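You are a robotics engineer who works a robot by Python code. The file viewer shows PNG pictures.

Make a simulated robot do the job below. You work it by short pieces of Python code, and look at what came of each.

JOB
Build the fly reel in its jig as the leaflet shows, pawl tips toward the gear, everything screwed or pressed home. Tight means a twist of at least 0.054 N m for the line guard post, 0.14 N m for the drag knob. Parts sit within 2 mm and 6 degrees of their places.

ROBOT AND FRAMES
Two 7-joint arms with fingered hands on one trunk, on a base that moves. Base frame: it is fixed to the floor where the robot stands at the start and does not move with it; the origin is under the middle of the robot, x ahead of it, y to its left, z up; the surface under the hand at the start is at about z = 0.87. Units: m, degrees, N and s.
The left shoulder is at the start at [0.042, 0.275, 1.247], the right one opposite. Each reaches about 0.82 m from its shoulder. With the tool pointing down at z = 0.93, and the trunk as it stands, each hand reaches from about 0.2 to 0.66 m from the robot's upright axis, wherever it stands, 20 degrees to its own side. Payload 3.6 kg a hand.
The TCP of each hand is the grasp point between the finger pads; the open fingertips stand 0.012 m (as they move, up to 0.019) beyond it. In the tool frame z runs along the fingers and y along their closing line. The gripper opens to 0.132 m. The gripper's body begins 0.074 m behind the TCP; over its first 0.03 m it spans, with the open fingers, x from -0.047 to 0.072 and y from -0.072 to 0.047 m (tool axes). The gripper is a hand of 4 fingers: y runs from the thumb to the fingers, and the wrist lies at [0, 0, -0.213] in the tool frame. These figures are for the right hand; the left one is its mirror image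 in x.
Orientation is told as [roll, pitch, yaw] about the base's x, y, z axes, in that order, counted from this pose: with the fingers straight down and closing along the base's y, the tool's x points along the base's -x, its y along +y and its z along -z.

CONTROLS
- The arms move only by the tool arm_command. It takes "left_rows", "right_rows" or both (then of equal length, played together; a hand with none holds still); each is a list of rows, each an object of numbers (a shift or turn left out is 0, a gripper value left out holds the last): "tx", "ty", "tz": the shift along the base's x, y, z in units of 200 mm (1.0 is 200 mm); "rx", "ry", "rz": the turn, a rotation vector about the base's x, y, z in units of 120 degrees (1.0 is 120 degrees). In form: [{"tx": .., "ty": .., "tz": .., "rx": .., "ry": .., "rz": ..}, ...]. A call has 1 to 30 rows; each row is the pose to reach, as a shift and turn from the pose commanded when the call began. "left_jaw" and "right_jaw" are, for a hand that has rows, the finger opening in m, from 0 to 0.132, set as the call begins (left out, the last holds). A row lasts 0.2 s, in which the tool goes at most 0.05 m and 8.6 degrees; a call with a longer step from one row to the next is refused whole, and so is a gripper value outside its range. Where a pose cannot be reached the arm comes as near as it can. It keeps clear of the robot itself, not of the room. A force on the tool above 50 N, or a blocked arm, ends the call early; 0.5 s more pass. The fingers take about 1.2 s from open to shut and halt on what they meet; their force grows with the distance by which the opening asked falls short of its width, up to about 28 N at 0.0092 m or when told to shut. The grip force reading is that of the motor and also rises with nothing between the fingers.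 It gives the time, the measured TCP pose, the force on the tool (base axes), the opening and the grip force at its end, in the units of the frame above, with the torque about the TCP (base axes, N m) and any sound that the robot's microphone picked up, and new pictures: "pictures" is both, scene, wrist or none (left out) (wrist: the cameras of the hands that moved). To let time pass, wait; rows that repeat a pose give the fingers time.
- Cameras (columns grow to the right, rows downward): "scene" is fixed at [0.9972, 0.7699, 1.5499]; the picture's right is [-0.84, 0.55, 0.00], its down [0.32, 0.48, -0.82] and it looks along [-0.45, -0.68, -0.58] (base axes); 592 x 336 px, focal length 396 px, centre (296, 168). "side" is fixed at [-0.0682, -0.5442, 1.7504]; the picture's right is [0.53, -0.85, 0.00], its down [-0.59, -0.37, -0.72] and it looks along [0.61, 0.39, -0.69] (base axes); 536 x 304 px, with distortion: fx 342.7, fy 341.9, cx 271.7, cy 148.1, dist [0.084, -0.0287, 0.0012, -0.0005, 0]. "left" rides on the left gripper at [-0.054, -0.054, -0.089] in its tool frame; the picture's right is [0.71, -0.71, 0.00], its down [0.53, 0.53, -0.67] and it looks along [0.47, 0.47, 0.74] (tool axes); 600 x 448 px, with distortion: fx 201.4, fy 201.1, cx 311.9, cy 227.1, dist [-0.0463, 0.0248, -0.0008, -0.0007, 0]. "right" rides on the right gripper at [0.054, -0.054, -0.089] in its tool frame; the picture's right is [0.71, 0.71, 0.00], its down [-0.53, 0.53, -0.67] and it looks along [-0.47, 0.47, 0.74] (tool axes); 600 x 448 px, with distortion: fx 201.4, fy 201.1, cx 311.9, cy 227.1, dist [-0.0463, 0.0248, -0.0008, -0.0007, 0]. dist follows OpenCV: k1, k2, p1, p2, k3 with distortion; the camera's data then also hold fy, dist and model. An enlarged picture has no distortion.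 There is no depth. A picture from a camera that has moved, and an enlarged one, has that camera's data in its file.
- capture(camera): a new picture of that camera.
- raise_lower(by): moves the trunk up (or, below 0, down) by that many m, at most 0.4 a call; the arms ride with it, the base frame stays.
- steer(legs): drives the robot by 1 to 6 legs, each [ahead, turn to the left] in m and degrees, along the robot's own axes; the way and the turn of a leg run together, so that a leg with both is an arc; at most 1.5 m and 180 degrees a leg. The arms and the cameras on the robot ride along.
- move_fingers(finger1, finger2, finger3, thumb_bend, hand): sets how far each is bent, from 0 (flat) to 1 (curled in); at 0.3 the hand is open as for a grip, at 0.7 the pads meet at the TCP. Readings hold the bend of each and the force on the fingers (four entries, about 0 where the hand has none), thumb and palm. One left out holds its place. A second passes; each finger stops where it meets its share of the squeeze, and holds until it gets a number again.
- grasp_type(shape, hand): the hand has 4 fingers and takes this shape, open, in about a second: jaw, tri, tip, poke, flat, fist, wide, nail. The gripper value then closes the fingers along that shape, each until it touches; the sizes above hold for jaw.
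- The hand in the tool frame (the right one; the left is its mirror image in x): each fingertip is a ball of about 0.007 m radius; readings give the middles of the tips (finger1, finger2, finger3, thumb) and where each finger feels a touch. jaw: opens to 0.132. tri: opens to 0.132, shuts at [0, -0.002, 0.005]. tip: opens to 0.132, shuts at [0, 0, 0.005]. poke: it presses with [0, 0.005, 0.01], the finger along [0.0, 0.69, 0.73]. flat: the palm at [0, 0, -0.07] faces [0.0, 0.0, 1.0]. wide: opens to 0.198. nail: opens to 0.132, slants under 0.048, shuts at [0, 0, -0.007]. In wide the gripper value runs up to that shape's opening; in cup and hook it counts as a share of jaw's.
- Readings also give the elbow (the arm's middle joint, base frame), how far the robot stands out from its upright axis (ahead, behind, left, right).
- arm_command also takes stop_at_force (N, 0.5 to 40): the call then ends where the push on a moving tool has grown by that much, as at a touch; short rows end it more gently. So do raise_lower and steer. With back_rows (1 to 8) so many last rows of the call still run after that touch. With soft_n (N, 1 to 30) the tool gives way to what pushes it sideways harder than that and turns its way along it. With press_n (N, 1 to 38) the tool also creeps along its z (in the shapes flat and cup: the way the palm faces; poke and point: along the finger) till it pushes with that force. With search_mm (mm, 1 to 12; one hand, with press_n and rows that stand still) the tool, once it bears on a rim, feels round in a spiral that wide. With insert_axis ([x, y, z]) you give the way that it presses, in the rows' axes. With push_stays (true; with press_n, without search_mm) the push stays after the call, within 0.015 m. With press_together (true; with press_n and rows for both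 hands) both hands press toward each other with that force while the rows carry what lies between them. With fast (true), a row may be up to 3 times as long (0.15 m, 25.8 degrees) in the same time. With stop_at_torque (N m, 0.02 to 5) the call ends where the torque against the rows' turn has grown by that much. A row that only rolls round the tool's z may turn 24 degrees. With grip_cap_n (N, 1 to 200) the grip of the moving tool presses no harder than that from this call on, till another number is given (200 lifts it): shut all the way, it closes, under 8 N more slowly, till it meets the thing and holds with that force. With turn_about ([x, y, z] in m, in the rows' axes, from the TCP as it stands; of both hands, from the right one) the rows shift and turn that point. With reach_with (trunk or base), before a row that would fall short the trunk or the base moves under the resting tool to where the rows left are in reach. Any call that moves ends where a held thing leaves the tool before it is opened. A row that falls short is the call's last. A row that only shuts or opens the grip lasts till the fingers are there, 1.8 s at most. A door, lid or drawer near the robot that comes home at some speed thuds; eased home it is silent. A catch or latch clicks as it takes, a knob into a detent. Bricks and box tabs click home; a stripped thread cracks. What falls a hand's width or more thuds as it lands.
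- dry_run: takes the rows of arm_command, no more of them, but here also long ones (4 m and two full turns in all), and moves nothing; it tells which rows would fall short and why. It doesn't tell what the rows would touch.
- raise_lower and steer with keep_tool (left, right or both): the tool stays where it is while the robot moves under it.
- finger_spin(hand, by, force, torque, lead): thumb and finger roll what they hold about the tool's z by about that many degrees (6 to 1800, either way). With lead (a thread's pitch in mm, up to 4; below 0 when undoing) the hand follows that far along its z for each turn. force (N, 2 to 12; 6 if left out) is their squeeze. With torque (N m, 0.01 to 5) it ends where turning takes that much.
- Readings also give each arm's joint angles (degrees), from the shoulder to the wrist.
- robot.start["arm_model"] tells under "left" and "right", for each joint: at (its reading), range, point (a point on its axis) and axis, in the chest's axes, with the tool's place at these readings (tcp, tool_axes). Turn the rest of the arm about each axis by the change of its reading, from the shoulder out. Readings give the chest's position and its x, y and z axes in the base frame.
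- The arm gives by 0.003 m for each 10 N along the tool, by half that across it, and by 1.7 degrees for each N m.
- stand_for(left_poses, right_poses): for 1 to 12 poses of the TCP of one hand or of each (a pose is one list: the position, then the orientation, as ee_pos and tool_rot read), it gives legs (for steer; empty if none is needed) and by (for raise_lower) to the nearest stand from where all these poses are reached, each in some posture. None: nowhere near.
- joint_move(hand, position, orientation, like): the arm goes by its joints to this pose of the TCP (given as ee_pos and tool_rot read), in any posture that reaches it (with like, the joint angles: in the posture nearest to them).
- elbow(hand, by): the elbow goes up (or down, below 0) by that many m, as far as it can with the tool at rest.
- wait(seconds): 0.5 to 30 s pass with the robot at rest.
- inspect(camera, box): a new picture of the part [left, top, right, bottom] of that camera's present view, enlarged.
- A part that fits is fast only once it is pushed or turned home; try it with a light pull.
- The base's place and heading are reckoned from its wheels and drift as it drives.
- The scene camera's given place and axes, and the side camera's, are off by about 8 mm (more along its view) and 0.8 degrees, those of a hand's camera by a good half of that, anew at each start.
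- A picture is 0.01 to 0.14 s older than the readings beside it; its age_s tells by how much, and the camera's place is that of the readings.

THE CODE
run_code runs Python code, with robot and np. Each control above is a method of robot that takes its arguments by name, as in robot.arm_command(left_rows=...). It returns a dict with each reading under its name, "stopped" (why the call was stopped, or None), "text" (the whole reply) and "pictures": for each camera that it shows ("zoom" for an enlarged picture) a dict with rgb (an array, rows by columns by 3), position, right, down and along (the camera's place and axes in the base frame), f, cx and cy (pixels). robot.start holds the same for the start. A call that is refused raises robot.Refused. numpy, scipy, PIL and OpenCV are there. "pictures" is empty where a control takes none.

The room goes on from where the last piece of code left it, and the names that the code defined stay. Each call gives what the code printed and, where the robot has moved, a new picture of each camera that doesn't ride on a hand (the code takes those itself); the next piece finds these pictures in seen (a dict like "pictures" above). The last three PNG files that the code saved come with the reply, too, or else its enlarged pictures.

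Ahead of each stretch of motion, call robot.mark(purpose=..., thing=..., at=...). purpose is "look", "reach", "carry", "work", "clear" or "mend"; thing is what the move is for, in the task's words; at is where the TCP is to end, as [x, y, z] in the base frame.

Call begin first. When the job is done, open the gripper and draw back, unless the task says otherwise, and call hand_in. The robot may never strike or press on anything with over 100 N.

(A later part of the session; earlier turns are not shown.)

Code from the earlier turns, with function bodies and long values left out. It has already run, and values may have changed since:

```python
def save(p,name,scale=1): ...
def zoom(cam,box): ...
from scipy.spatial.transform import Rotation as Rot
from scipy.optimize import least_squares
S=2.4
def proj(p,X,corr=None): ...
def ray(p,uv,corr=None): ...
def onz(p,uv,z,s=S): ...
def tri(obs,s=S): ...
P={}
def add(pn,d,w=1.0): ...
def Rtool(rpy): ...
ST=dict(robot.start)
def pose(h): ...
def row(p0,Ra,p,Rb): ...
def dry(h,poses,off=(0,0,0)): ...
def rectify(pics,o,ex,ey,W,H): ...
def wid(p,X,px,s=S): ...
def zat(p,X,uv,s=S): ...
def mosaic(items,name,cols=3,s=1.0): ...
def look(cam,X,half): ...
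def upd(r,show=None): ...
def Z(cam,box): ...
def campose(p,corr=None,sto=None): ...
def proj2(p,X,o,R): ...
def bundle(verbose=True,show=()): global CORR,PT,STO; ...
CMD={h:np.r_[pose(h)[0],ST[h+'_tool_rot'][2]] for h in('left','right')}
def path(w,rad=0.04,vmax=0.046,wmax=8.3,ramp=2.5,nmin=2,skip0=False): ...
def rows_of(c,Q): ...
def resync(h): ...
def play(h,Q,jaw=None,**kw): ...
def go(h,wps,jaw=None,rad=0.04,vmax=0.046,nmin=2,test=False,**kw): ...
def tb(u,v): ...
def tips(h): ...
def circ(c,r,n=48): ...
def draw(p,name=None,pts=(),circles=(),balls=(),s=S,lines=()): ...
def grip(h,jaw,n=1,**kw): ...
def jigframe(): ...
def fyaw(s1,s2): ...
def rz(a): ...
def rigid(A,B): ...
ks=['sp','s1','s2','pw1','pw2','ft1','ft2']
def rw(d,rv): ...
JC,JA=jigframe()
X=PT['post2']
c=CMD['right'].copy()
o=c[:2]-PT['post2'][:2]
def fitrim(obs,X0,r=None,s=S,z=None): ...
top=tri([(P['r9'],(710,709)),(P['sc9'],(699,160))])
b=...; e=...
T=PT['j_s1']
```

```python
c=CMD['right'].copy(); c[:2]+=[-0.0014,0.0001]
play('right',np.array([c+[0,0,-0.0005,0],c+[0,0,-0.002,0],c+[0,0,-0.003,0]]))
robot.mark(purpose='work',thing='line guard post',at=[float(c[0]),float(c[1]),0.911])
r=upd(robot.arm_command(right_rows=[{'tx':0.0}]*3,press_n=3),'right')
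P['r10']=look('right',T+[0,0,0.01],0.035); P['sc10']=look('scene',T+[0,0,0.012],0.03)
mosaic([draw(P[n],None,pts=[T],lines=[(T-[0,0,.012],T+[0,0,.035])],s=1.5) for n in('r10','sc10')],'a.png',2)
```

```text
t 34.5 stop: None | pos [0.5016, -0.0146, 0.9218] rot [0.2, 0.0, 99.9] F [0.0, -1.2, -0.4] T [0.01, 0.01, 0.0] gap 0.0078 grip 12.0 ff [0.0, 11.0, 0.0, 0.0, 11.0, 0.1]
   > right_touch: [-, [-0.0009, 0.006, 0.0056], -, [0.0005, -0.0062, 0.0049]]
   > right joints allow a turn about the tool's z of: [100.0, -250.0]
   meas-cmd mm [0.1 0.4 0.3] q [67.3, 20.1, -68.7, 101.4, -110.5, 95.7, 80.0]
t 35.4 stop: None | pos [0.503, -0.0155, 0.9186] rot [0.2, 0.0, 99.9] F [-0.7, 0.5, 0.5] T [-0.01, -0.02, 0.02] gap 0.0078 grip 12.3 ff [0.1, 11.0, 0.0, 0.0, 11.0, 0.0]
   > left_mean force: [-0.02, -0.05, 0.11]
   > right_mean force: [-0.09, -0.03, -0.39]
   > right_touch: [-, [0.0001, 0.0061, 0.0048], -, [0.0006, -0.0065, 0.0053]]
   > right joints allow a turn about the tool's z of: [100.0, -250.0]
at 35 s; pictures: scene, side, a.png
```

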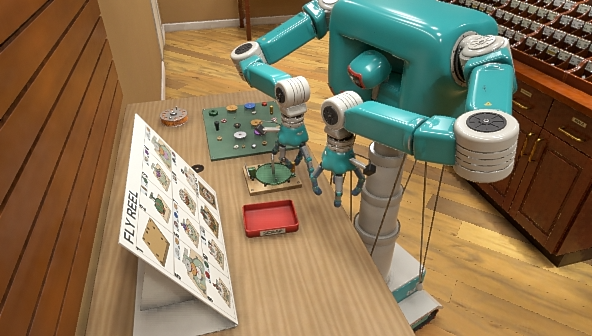

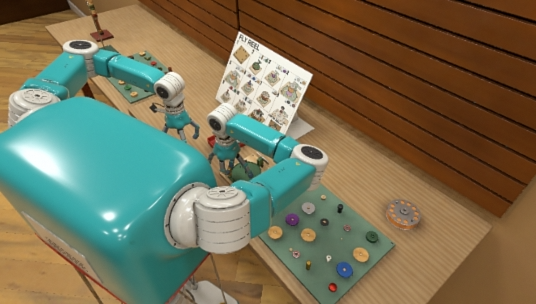

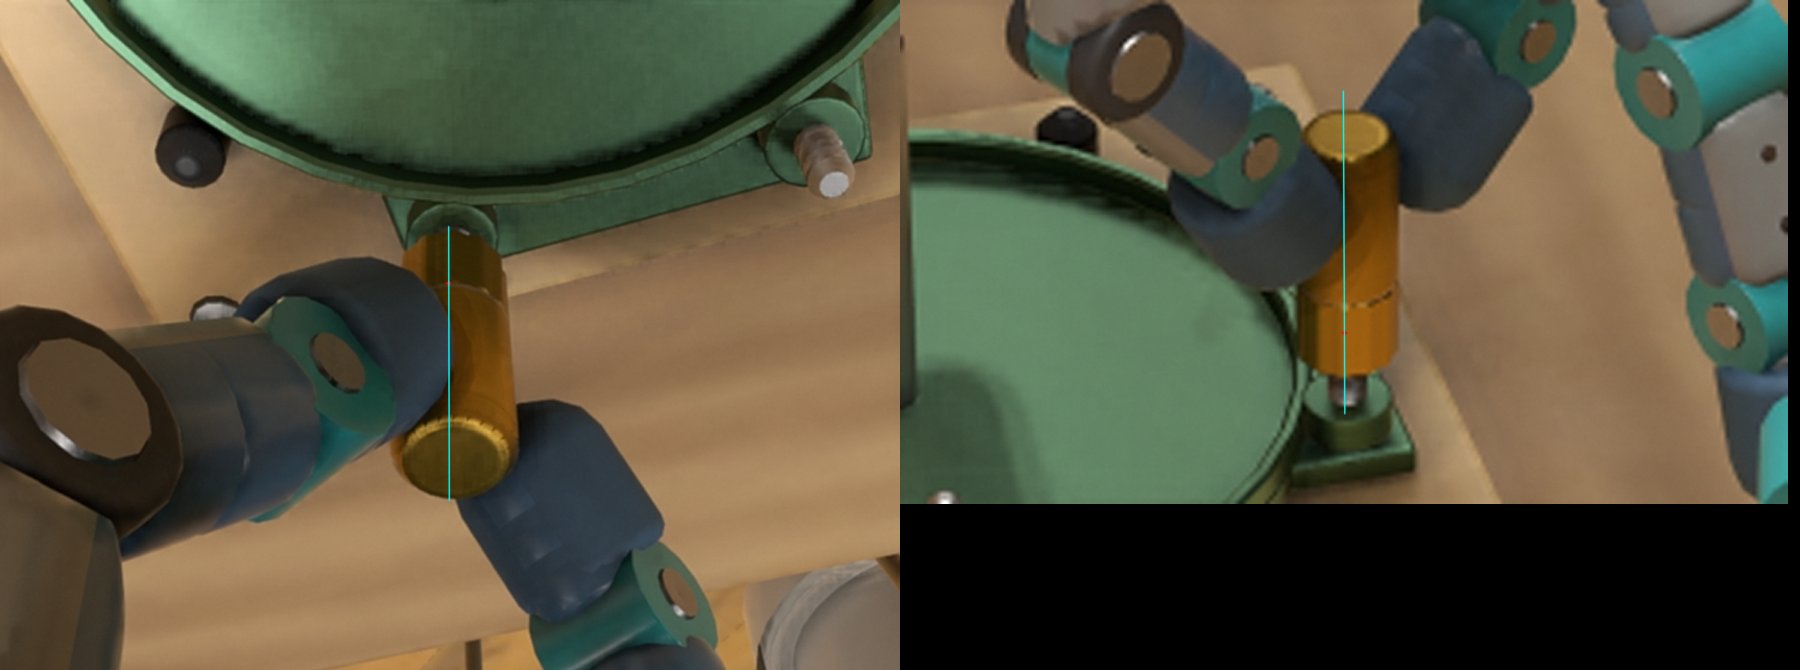

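```python
r=upd(robot.arm_command(right_rows=[{'tx':0.0}]*6,press_n=3),'right')
def views(X,half=0.03,name='a.png',cams=('right','scene','left'),axis=True,s=1.2,**kw):
    ps=[look(c,X,half*(1.2 if c!='scene' else 1)) for c in cams]
    ims=[draw(p,None,s=s,**kw) for p in ps]
    mosaic(ims,name,len(cams)); return ps
ps=views(T+[0,0,0.01],cams=('right','scene'),s=1.5)
```

```text
t 36.8 stop: None | pos [0.5015, -0.015, 0.9137] rot [0.1, 0.0, 99.9] F [-0.8, -1.4, 4.3] T [-0.01, 0.02, 0.01] gap 0.008 grip 12.6 ff [0.1, 12.7, 0.0, 0.1, 12.4, 0.0]
   > left_mean force: [0.1, -0.13, 0.05]
   > right_mean force: [-0.09, -0.36, 0.94]
   > right_touch: [-, [0.0005, 0.0058, 0.0048], -, [0.0001, -0.0058, 0.0047]]
   > right joints allow a turn about the tool's z of: [100.0, -250.0]
at 37 s; pictures: scene, side, a.png
```

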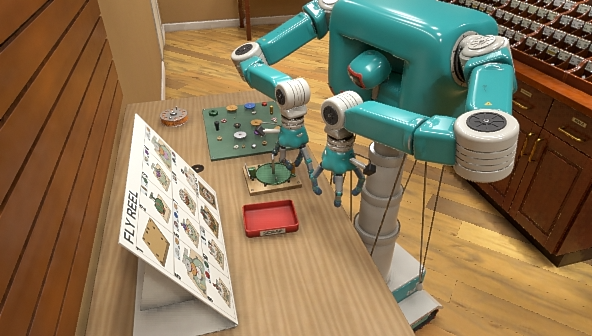

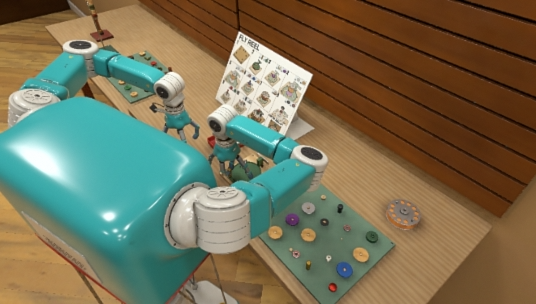

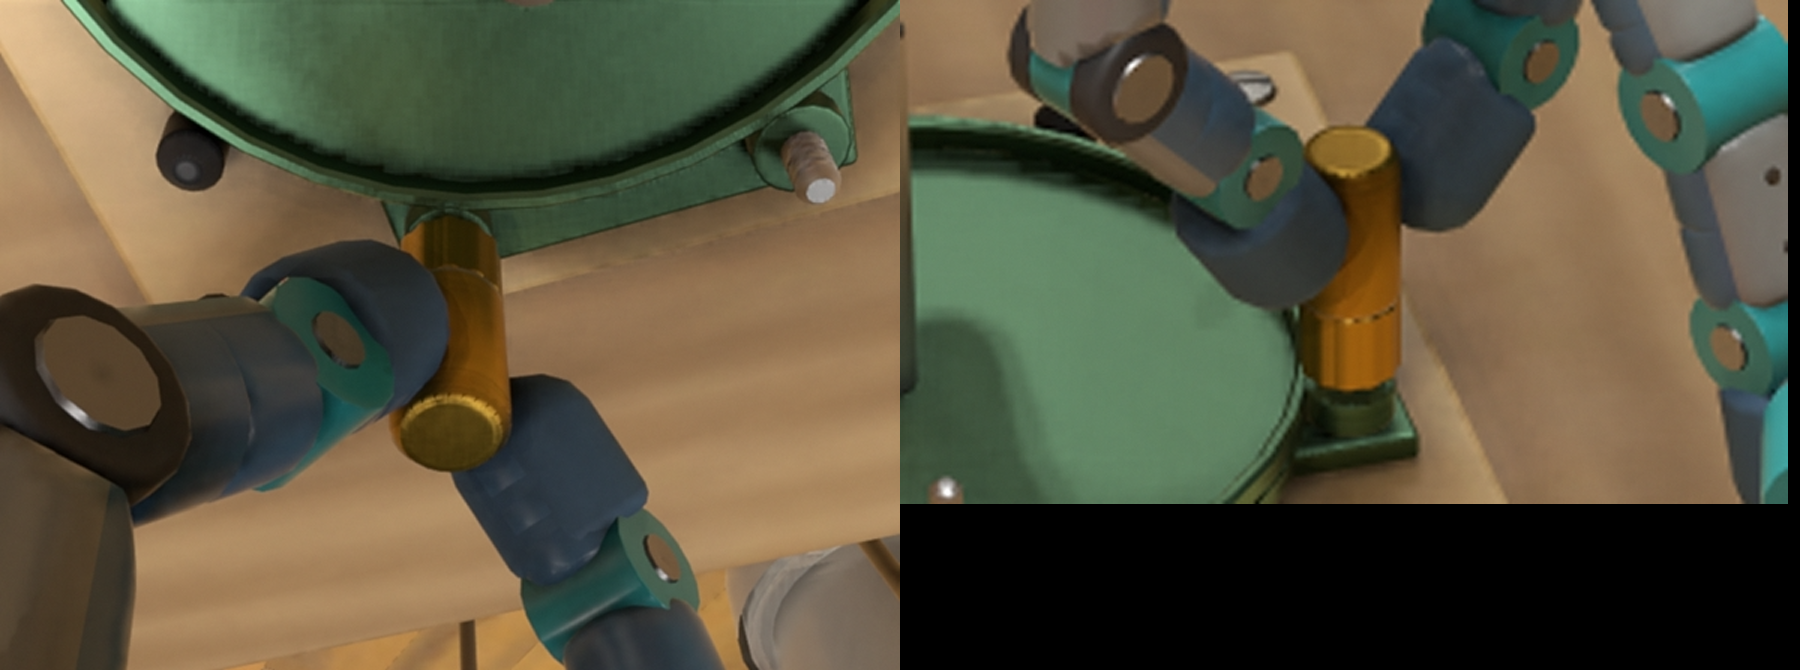

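```python
ps0=ps
r=upd(robot.finger_spin(hand='right',by=1800,force=8,torque=0.075,lead=0.8),'right'); print(r['text'][-900:])
ps=views(T+[0,0,0.01],cams=('right','scene'),s=1.5)
```

```text
t 98.2 stop: None | pos [0.5022, -0.0142, 0.9101] rot [0.2, -0.2, 15.5] F [0.1, -0.4, -0.4] T [0.0, -0.01, 0.01] gap 0.0131 grip 0.0 ff [0.0, 0.0, 0.1, 0.0, 0.0, 0.0]
   > left_mean force: [0.0, 0.17, 0.08]
   > right_mean force: [-0.03, -0.23, 0.0]
   > fingers rolled: 980.0
   > strokes: 7
_elbow: [0.4335, 0.4606, 1.2027]
right_ee_pos: [0.5022, -0.0142, 0.9101]
right_tool_rot: [0.2, -0.2, 15.5]
right_contact_force: [0.1, -0.4, -0.4]
right_mean force: [-0.03, -0.23, 0.0]
right_ft_torque: [0.0, -0.01, 0.01]
right_finger_gap: 0.0131
right_finger_force: 0.0
right_shape: tip
right_bend: [0.1, 0.65, 0.12, 0.66]
right_finger forces: [0.0, 0.0, 0.1, 0.0, 0.0, 0.0]
right_fingertips: [[0.0911, -0.0004, -0.0053], [-0.0001, 0.0143, 0.0051], [-0.0902, -0.0012, -0.0032], [-0.0006, -0.0139, 0.0056]]
right_joint angles: [65.3, 19.5, -68.6, 100.7, -113.0, 95.4, 163.5]
right_elbow: [0.4692, -0.3017, 1.1077]
trunk travel left (down, up): [-0.496, 0.18]
robot x, y, heading: [0.1386, 0.0019, -0.1]
stands out: [0.458, 0.257, 0.528, 0.365]
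chest position: [0.1449, -0.0003, 1.2179]
chest axes: [[0.9999, -0.0021, -0.0117], [0.0021, 1.0, 0.0], [0.0117, 0.0, 0.9999]]
fingers rolled: 980.0
strokes: 7
at 98 s; pictures: scene, side, a.png
```

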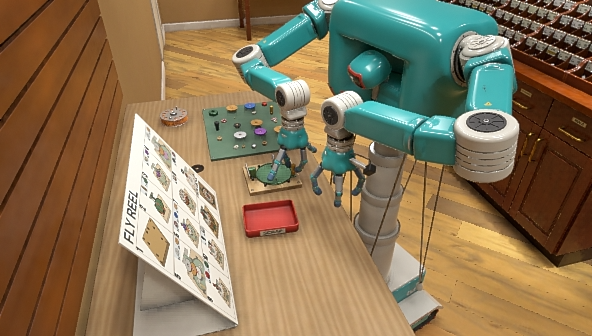

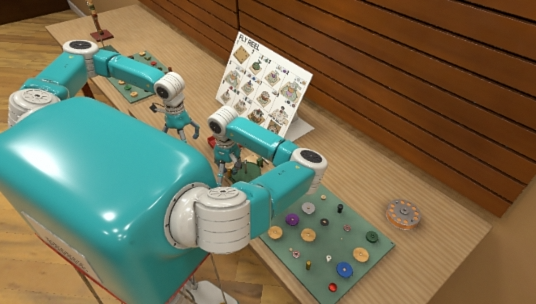

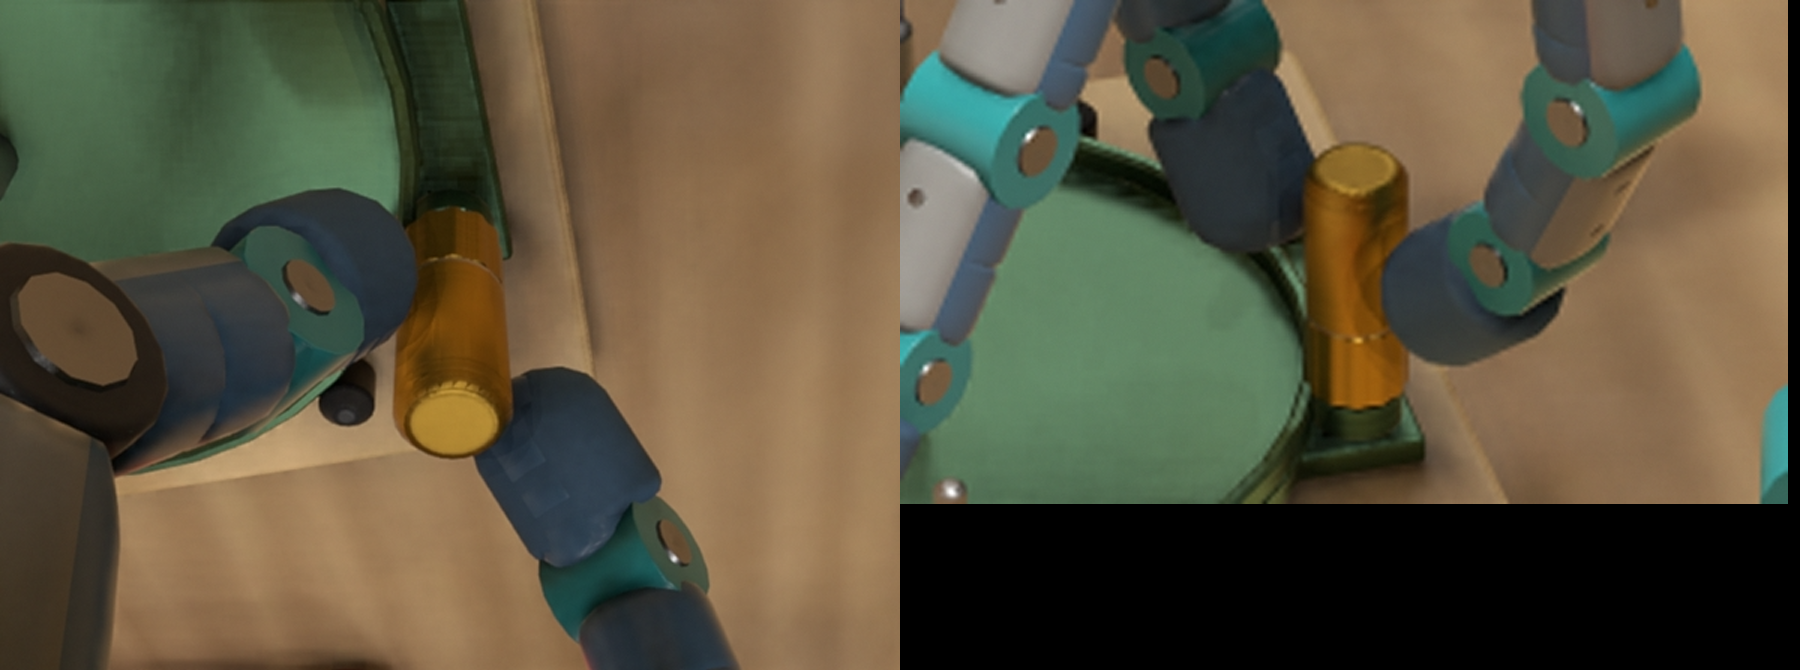

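```python
print([ (k,v) for k,v in r.items() if not k.startswith(('left_','right_','text','pict'))])
p=look('left',T+[0,0,0.005],0.03); save(p,'a.png',2)
q=look('side',T+[0,0,0.0],0.03); save(q,'b.png',2)
```

```text
[('stopped', None), ('time', 98.2), ('trunk travel left (down, up)', [-0.496, 0.18]), ('robot x, y, heading', [0.1386, 0.0019, -0.1]), ('stands out', [0.458, 0.257, 0.528, 0.365]), ('chest position', [0.1449, -0.0003, 1.2179]), ('chest axes', [[0.9999, -0.0021, -0.0117], [0.0021, 1.0, 0.0], [0.0117, 0.0, 0.9999]]), ('fingers rolled', 980.0), ('strokes', 7)]
at 98 s; pictures: a.png, b.png
```

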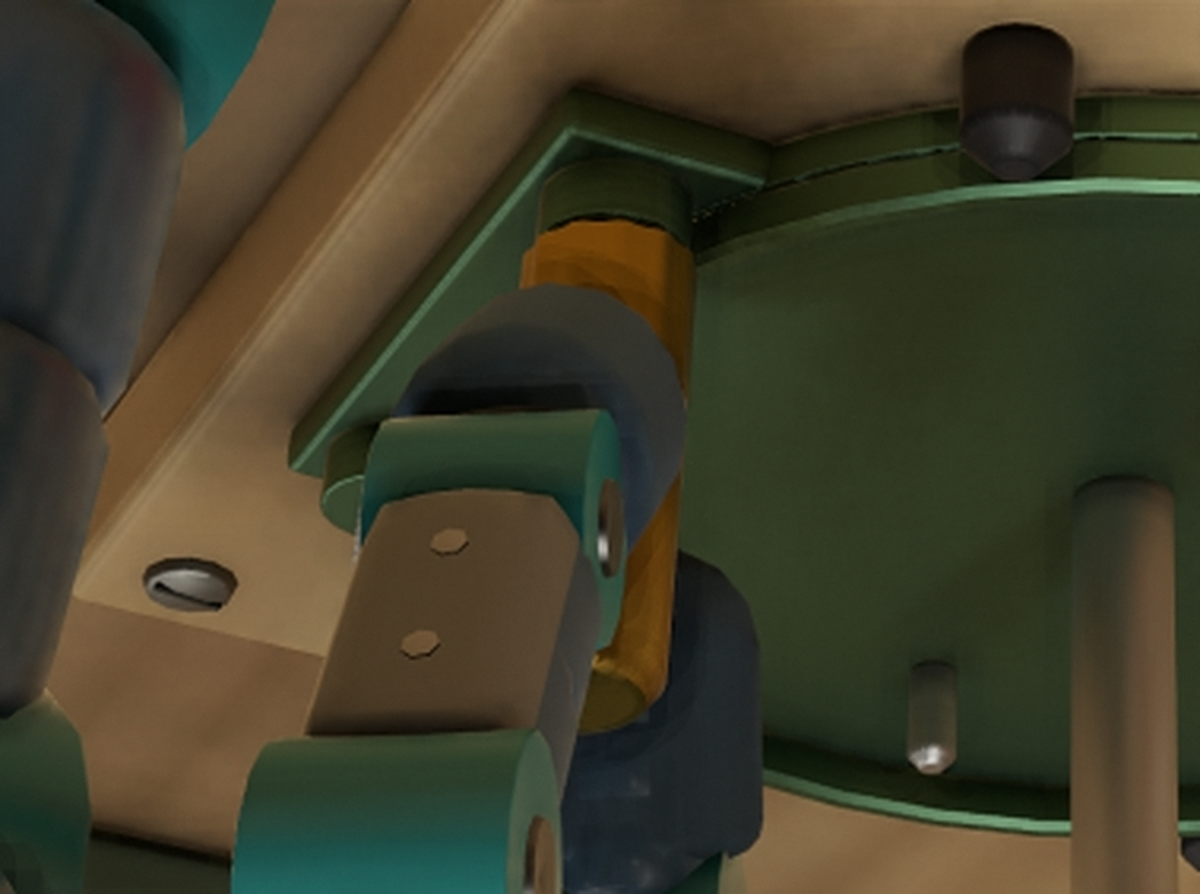

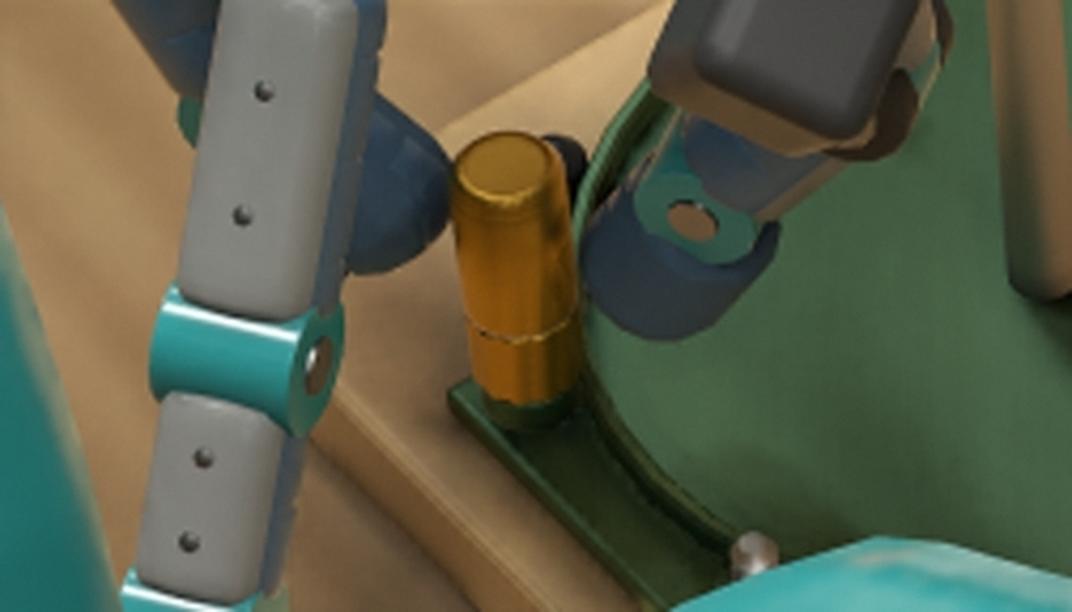

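```python
r=upd(robot.finger_spin(hand='right',by=900,force=8,torque=0.075,lead=0.8),'right')
print([ (k,v) for k,v in r.items() if not k.startswith(('left_','right_','text','pict','chest','stands','trunk','robot'))])
p=look('left',T+[0,0,0.005],0.03); save(p,'a.png',2)
ps=views(T+[0,0,0.01],cams=('right','scene'),s=1.5,name='b.png')
```

```text
t 128.8 stop: the grip shut on nothing | pos [0.4984, -0.0119, 0.9071] rot [0.0, -0.1, -154.7] F [-0.6, -1.7, 0.4] T [0.0, -0.03, -0.01] gap 0.0 grip 8.0 ff [0.1, 0.0, 0.1, 0.0, 0.0, 0.0]
   > left_mean force: [-0.29, 0.04, 0.06]
   > right_mean force: [-0.16, -0.26, -0.04]
   > fingers rolled: 208.0
   > strokes: 3
   > stopped: the grip shut on nothing
[('stopped', 'the grip shut on nothing'), ('time', 128.8), ('fingers rolled', 208.0), ('strokes', 3)]
at 129 s; pictures: scene, side, a.png, b.png
```

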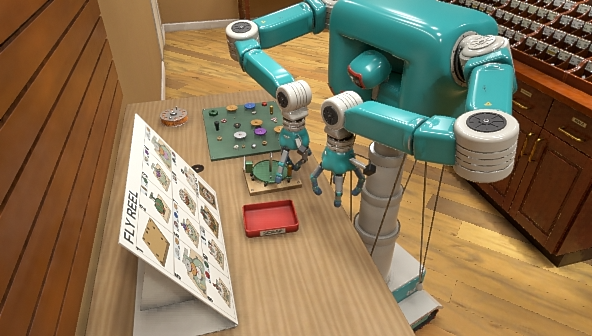

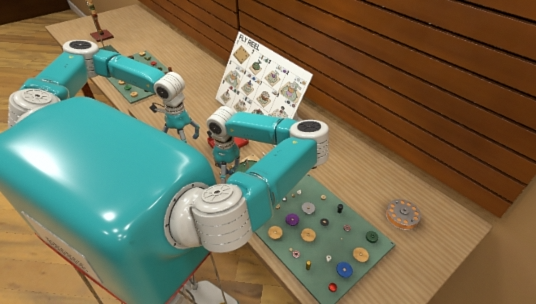

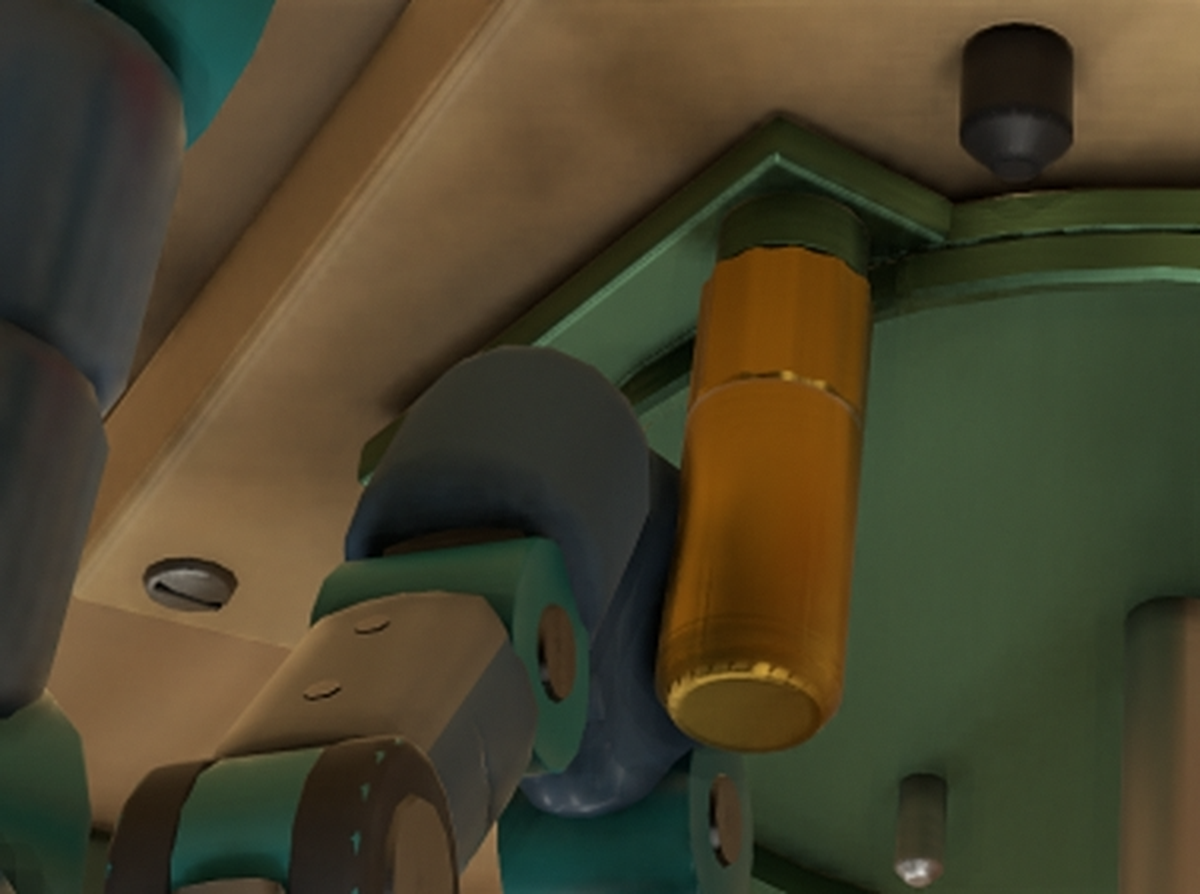

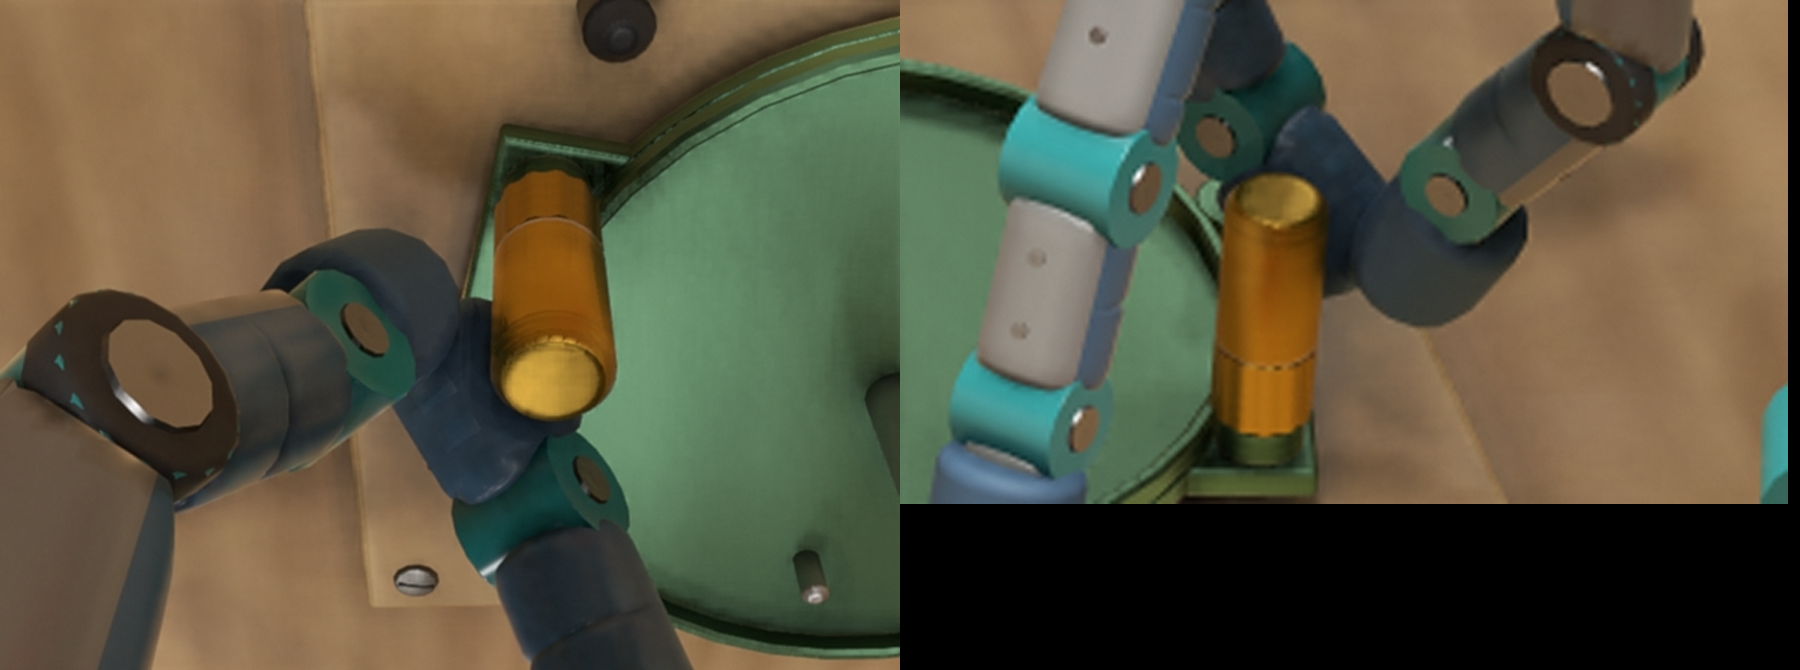

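```python
print(ST['right_joint angles'],ST['right_fingertips'])
C=np.r_[JC[:2],0.895]
P['l12']=look('left',C,0.07); save(P['l12'],'a.png',S)
P['sc12']=look('scene',C,0.06); save(P['sc12'],'b.png',S)
P['r12']=Z('right',[150,0,600,340]); save(P['r12'],'c.png',S)
```

```text
[80.2, 22.9, -84.8, 101.0, -100.8, 78.8, -20.8] [[0.0776, 0.0009, 0.0031], [-0.0001, 0.0045, 0.0053], [-0.0791, 0.0002, 0.0026], [-0.0002, -0.0037, 0.0048]]
at 129 s; pictures: a.png, b.png, c.png
```

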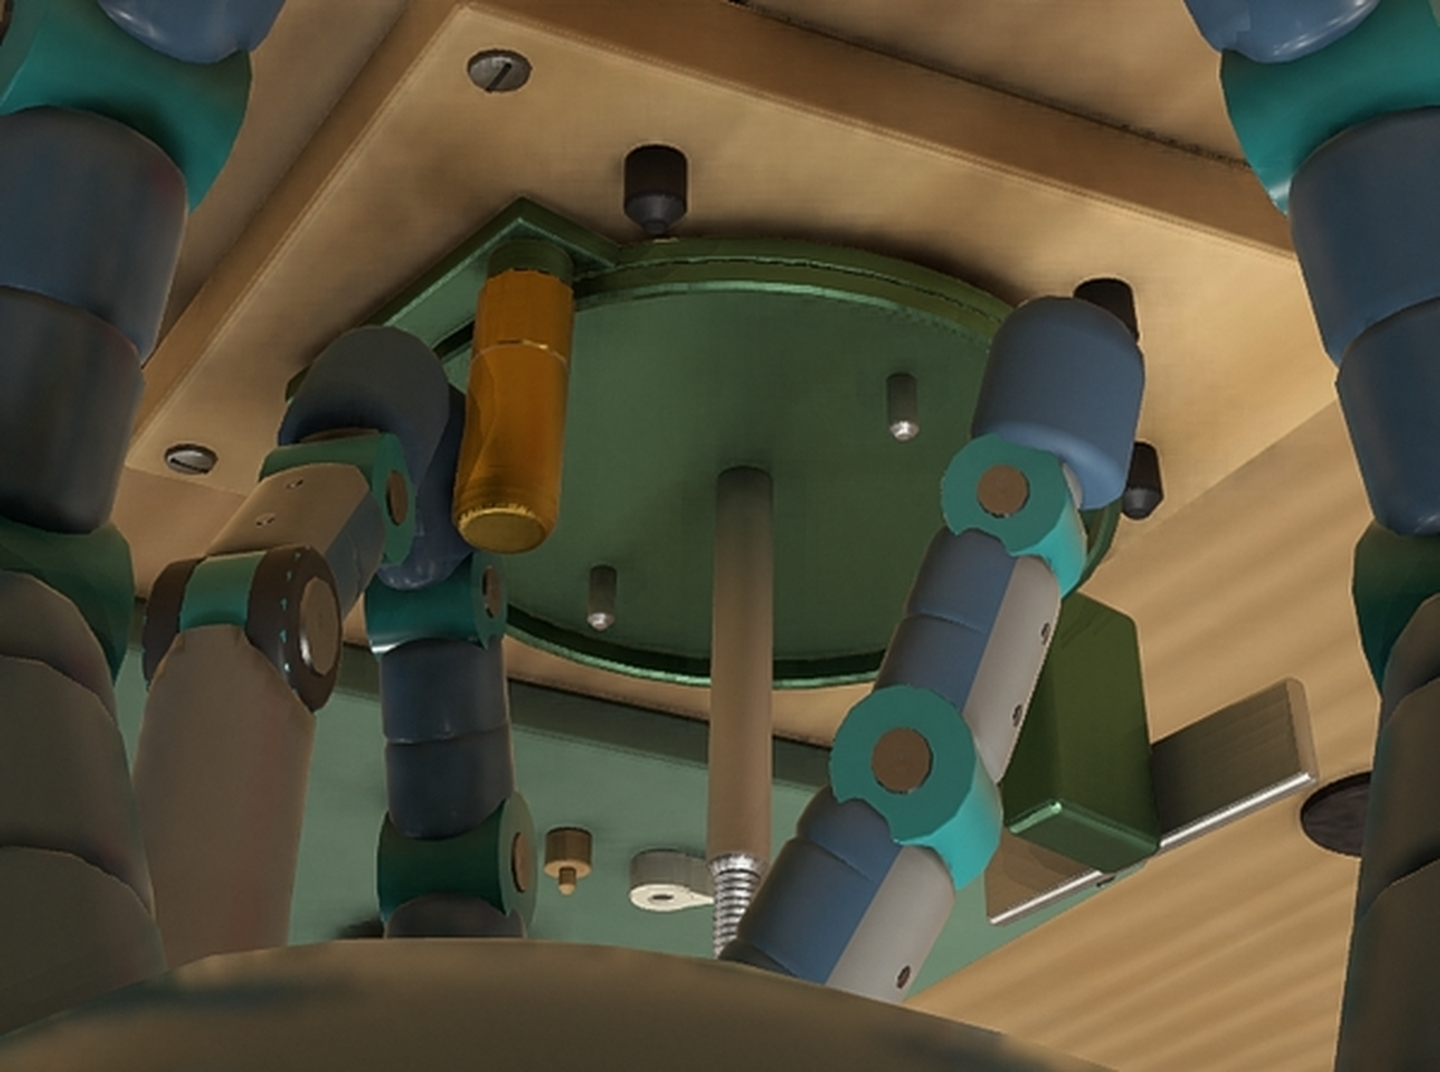

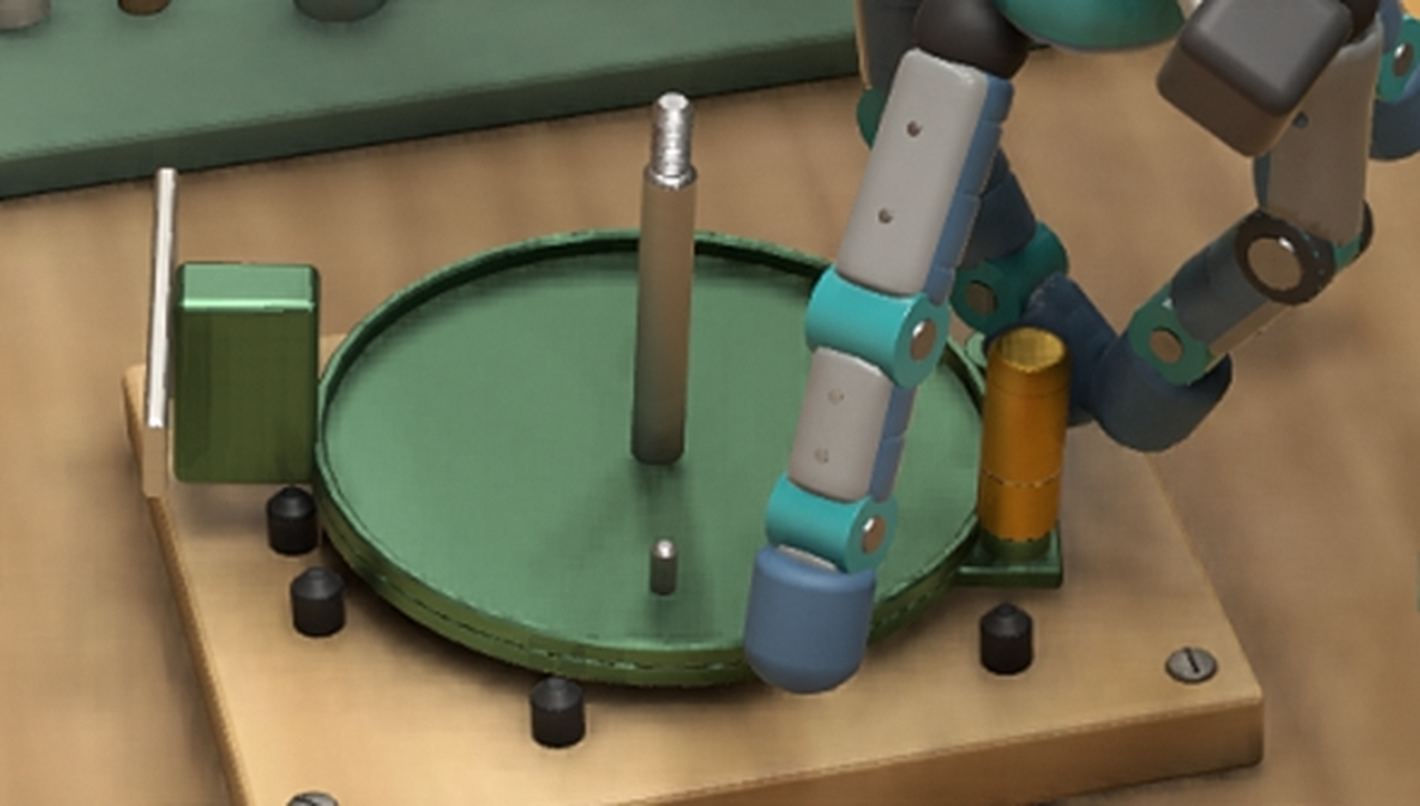

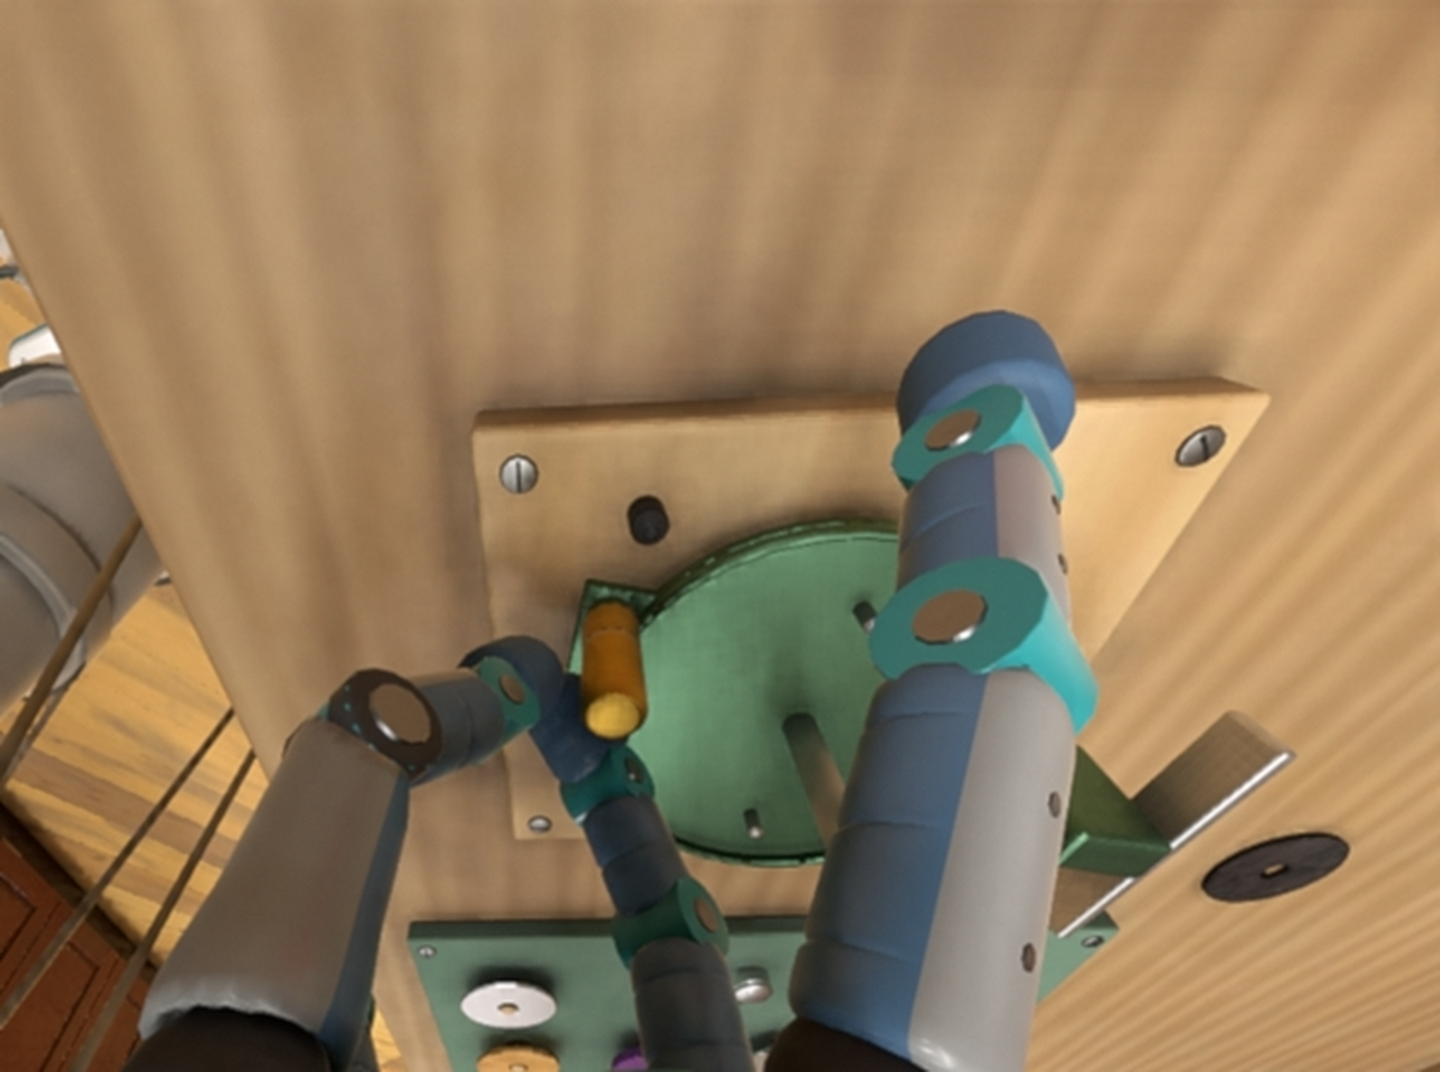

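```python
add('l12',dict(J2=(498,70),J1=(190,459),k_pw1=(903,433),k_pw2=(600,622),k_ft1=(1308,776),k_ft2=(995,920),k_post=(505,528)),0.6)
add('sc12',dict(J2=(1191,664),k_pw1=(664,545),k_ft1=(156,421),k_ft2=(166,172),k_post=(1031,347)),0.6)
add('r12',dict(J2=(518,474),J3=(1200,445),J1=(540,824),mA=(427,952),mB=(1092,941),steel1=(507,1008),p2=(648,526),k_pw2=(755,831),k_ft1=(1288,755),k_ft2=(1062,933),k_post=(611,715)))
bundle(show=['k_pw1','k_pw2','k_ft1','k_ft2','k_post','j_s1'])
d=PT['j_pw1']-PT['j_pw2']; a=np.degrees(np.arctan2(d[1],d[0]))-90
FM={k:(PT['j_'+k]-PT['j_sp'])@rz(a) for k in ks}; FM['post']=FM['s1']+[0,0,0.0205]
k2=['pw1','pw2','ft1','ft2','post']
R,t,e=rigid([FM[k] for k in k2],[PT['k_'+k] for k in k2]); print(a,R.as_euler('xyz',degrees=True),t,e,proj(P['sc12'],t)*S)
print('post in frame',R.inv().apply(PT['k_post']-t),FM['s1'], 'tcp',pose('right')[0])
print(tips('right'))
```

```text
rms 0.57
scene [-1.04 -0.03 14.45] [ 0.27 -0.29 -0.29] sd [1.  1.8 1.6]
side [-4.45  2.35 -7.59] [ 0.01  0.14 -0.06] sd [1.5 2.2 1.7]
left [-2.57 -1.53 -0.51] [ 0.45 -0.31 -0.01] sd [0.3 1.4 1.5]
right [-0.41 -1.63 -3.25] [ 0.29 -0.52 -0.06] sd [0.4 1.4 1.5]
('right', 33.5) [ 0.28 -0.42 -0.01] [-0.02 -0.    0.01]
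('left', 33.5) [-0.14  0.03  0.02] [ 0.   -0.01 -0.02]
('left', 128.8) [-0.21 -0.1  -0.02] [ 0.01  0.   -0.01]
('right', 128.8) [-0.09 -0.12  0.14] [-0.04  0.01  0.  ]
k_pw1 [ 0.5662 -0.029   0.8903] [0.3 0.6 2.1]
k_pw2 [ 0.5347 -0.0857  0.8934] [0.4 1.8 2.2]
k_ft1 [ 0.629  -0.0644  0.9153] [0.3 0.4 2. ]
k_ft2 [ 0.5996 -0.119   0.9175] [0.3 0.6 2. ]
k_post [ 0.5131 -0.0127  0.915 ] [0.3 0.5 2.1]
j_s1 [ 0.5025 -0.0152  0.8916] [0.3 0.4 2. ]
-17.475239612758344 [ -2.0939  -3.4074 -28.5102] [ 0.5483 -0.0542  0.9479] [0.9941 0.7388 0.3104 0.3376 0.735 ] [670.7913  97.7649]
post in frame [-0.0527  0.0207 -0.0291] [-0.0524  0.021  -0.0502] tcp [ 0.4984 -0.0119  0.9071]
[[ 0.5689  0.0204  0.9039]
 [ 0.5002 -0.016   0.9018]
 [ 0.427  -0.0459  0.9046]
 [ 0.4966 -0.0086  0.9023]]
at 129 s; pictures: none, as the robot has not moved
```

```python
def six(w): w=np.array(w,float); return np.r_[w,np.zeros(6-len(w))]
def RQ(q): return Rot.from_rotvec(np.radians([q[4],q[5],0]))*Rot.from_euler('z',q[3],degrees=True)
def path(w,rad=0.04,vmax=0.046,wmax=8.2,ramp=2.5,nmin=2):
    w=[six(a) for a in w]; pts=[w[0]]
    for i in range(1,len(w)-1):
        a,b,c=w[i-1],w[i],w[i+1]; la=np.linalg.norm((b-a)[:3])+1e-9; lc=np.linalg.norm((c-b)[:3])+1e-9
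        A=b+(a-b)*min(rad/la,0.5); C=b+(c-b)*min(rad/lc,0.5)
        pts+=[(1-t)**2*A+2*t*(1-t)*b+t*t*C for t in np.linspace(0,1,12)]
    pts.append(w[-1]); pts=np.array(pts); d=np.diff(pts,axis=0)
    m=np.r_[0,np.cumsum(np.maximum(np.linalg.norm(d[:,:3],axis=1)/vmax,np.linalg.norm(d[:,3:],axis=1)/wmax)+1e-9)]
    n=nmin
    while True:
        k=np.arange(n)+0.5; v=np.minimum(1,np.minimum(k/ramp,(n-k)/(ramp*1.3)))
        if v.sum()>=m[-1]: break
        n+=1
    s=np.cumsum(v)/v.sum()*m[-1]
    return np.array([np.interp(s,m,pts[:,j]) for j in range(6)]).T
def rows_of(c,Q):
    c=six(c); out=[]
    for q in Q:
        q=six(q); dy=q[3]-c[3]
        if np.allclose(q[4:],0) and np.allclose(c[4:],0): rv=np.array([0,0,dy])
        else:
            rv=np.degrees((RQ(q)*RQ(c).inv()).as_rotvec()); n=np.linalg.norm(rv)
            if abs(dy)>90 and rv[2]*dy<0: rv=rv*(n-360)/n
        out.append(rw(q[:3]-c[:3],rv))
    return out
def resync(h,tilt=False):
    y=ST[h+'_tool_rot'][2]; y+=360*round((CMD[h][3]-y)/360); c=six(CMD[h]); CMD[h]=np.r_[pose(h)[0],y,c[4:]]
def play(h,Q,jaw=None,**kw):
    for i in range(0,len(Q),30):
        q=Q[i:i+30]; a={h+'_rows':rows_of(CMD[h],q)}
        if jaw is not None and i==0: a[h+'_jaw']=float(jaw)
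        r=upd(robot.arm_command(**a,**kw),h); CMD[h]=six(q[-1])
        if r['stopped'] or 'press_n' in kw or 'soft_n' in kw:
            resync(h)
            if r['stopped']: break
    print('   meas-cmd mm',((pose(h)[0]-CMD[h][:3])*1000).round(1),'q',ST[h+'_joint angles'])
    return r
CMD['left']=six(CMD['left']); CMD['right']=six([0,0,0,205]); resync('right')
c=CMD['right'].copy(); ax=R.apply([0,0,1]); G=t-ax*0.0175; tl=np.degrees(np.cross([0,0,1],ax))[:2]; print(G,ax,tl)
robot.mark(purpose='mend',thing='reel frame',at=[float(v) for v in G])
go('right',[c+[-0.003,0,0.008,0,0,0],c+[-0.003,0,0.065,0,0,0]],rad=0.01)
upd(robot.grasp_type(shape='jaw',hand='right'),'right')
go('right',[np.r_[G+ax*0.04,c[3],tl]],jaw=0.04,nmin=5)
P['r13']=look('right',t-[0,0,0.04],0.085); draw(P['r13'],'a.png',pts=[t],balls=tips('right'))
P['sc13']=look('scene',t-[0,0,0.02],0.06); draw(P['sc13'],'b.png',pts=[t],balls=tips('right'));
```

```text
[ 0.5489 -0.0553  0.9304] [-0.0348  0.0605  0.9976] [-3.4639 -1.9912]
t 130.3 stop: None | pos [0.4963, -0.0138, 0.9737] rot [0.0, 0.0, -154.7] F [0.8, -0.7, 0.5] T [0.01, 0.0, -0.02] gap 0.0 grip 11.8 ff [0.0, 0.0, 0.1, 0.1, 0.1, 0.1]
   > right joints allow a turn about the tool's z of: [190.0, -150.0]
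   meas-cmd mm [ 0.9 -1.9  1.6] q [85.7, 25.7, -79.3, 105.1, -94.0, 83.7, -19.3]
t 131.2 stop: None | pos [0.4964, -0.014, 0.9736] rot [0.0, -0.1, -154.7] F [-0.4, -0.4, 0.8] T [-0.03, -0.02, 0.04] gap 0.1318 grip 0.1 ff [0.0, 0.0, 0.0, 0.0, 0.1, 0.1]
t 132.7 stop: None | pos [0.5478, -0.0541, 0.973] rot [3.9, 0.1, -154.7] F [-0.1, 0.1, 0.3] T [0.02, -0.02, -0.01] gap 0.0533 grip 0.1 ff [0.0, 0.0, 0.0, 0.0, 0.0, 0.0]
   > right joints allow a turn about the tool's z of: [200.0, -140.0]
   meas-cmd mm [ 0.3 -1.2  2.7] q [85.7, 30.2, -80.8, 100.1, -94.5, 84.9, -28.5]
at 133 s; pictures: scene, side, a.png, b.png
```

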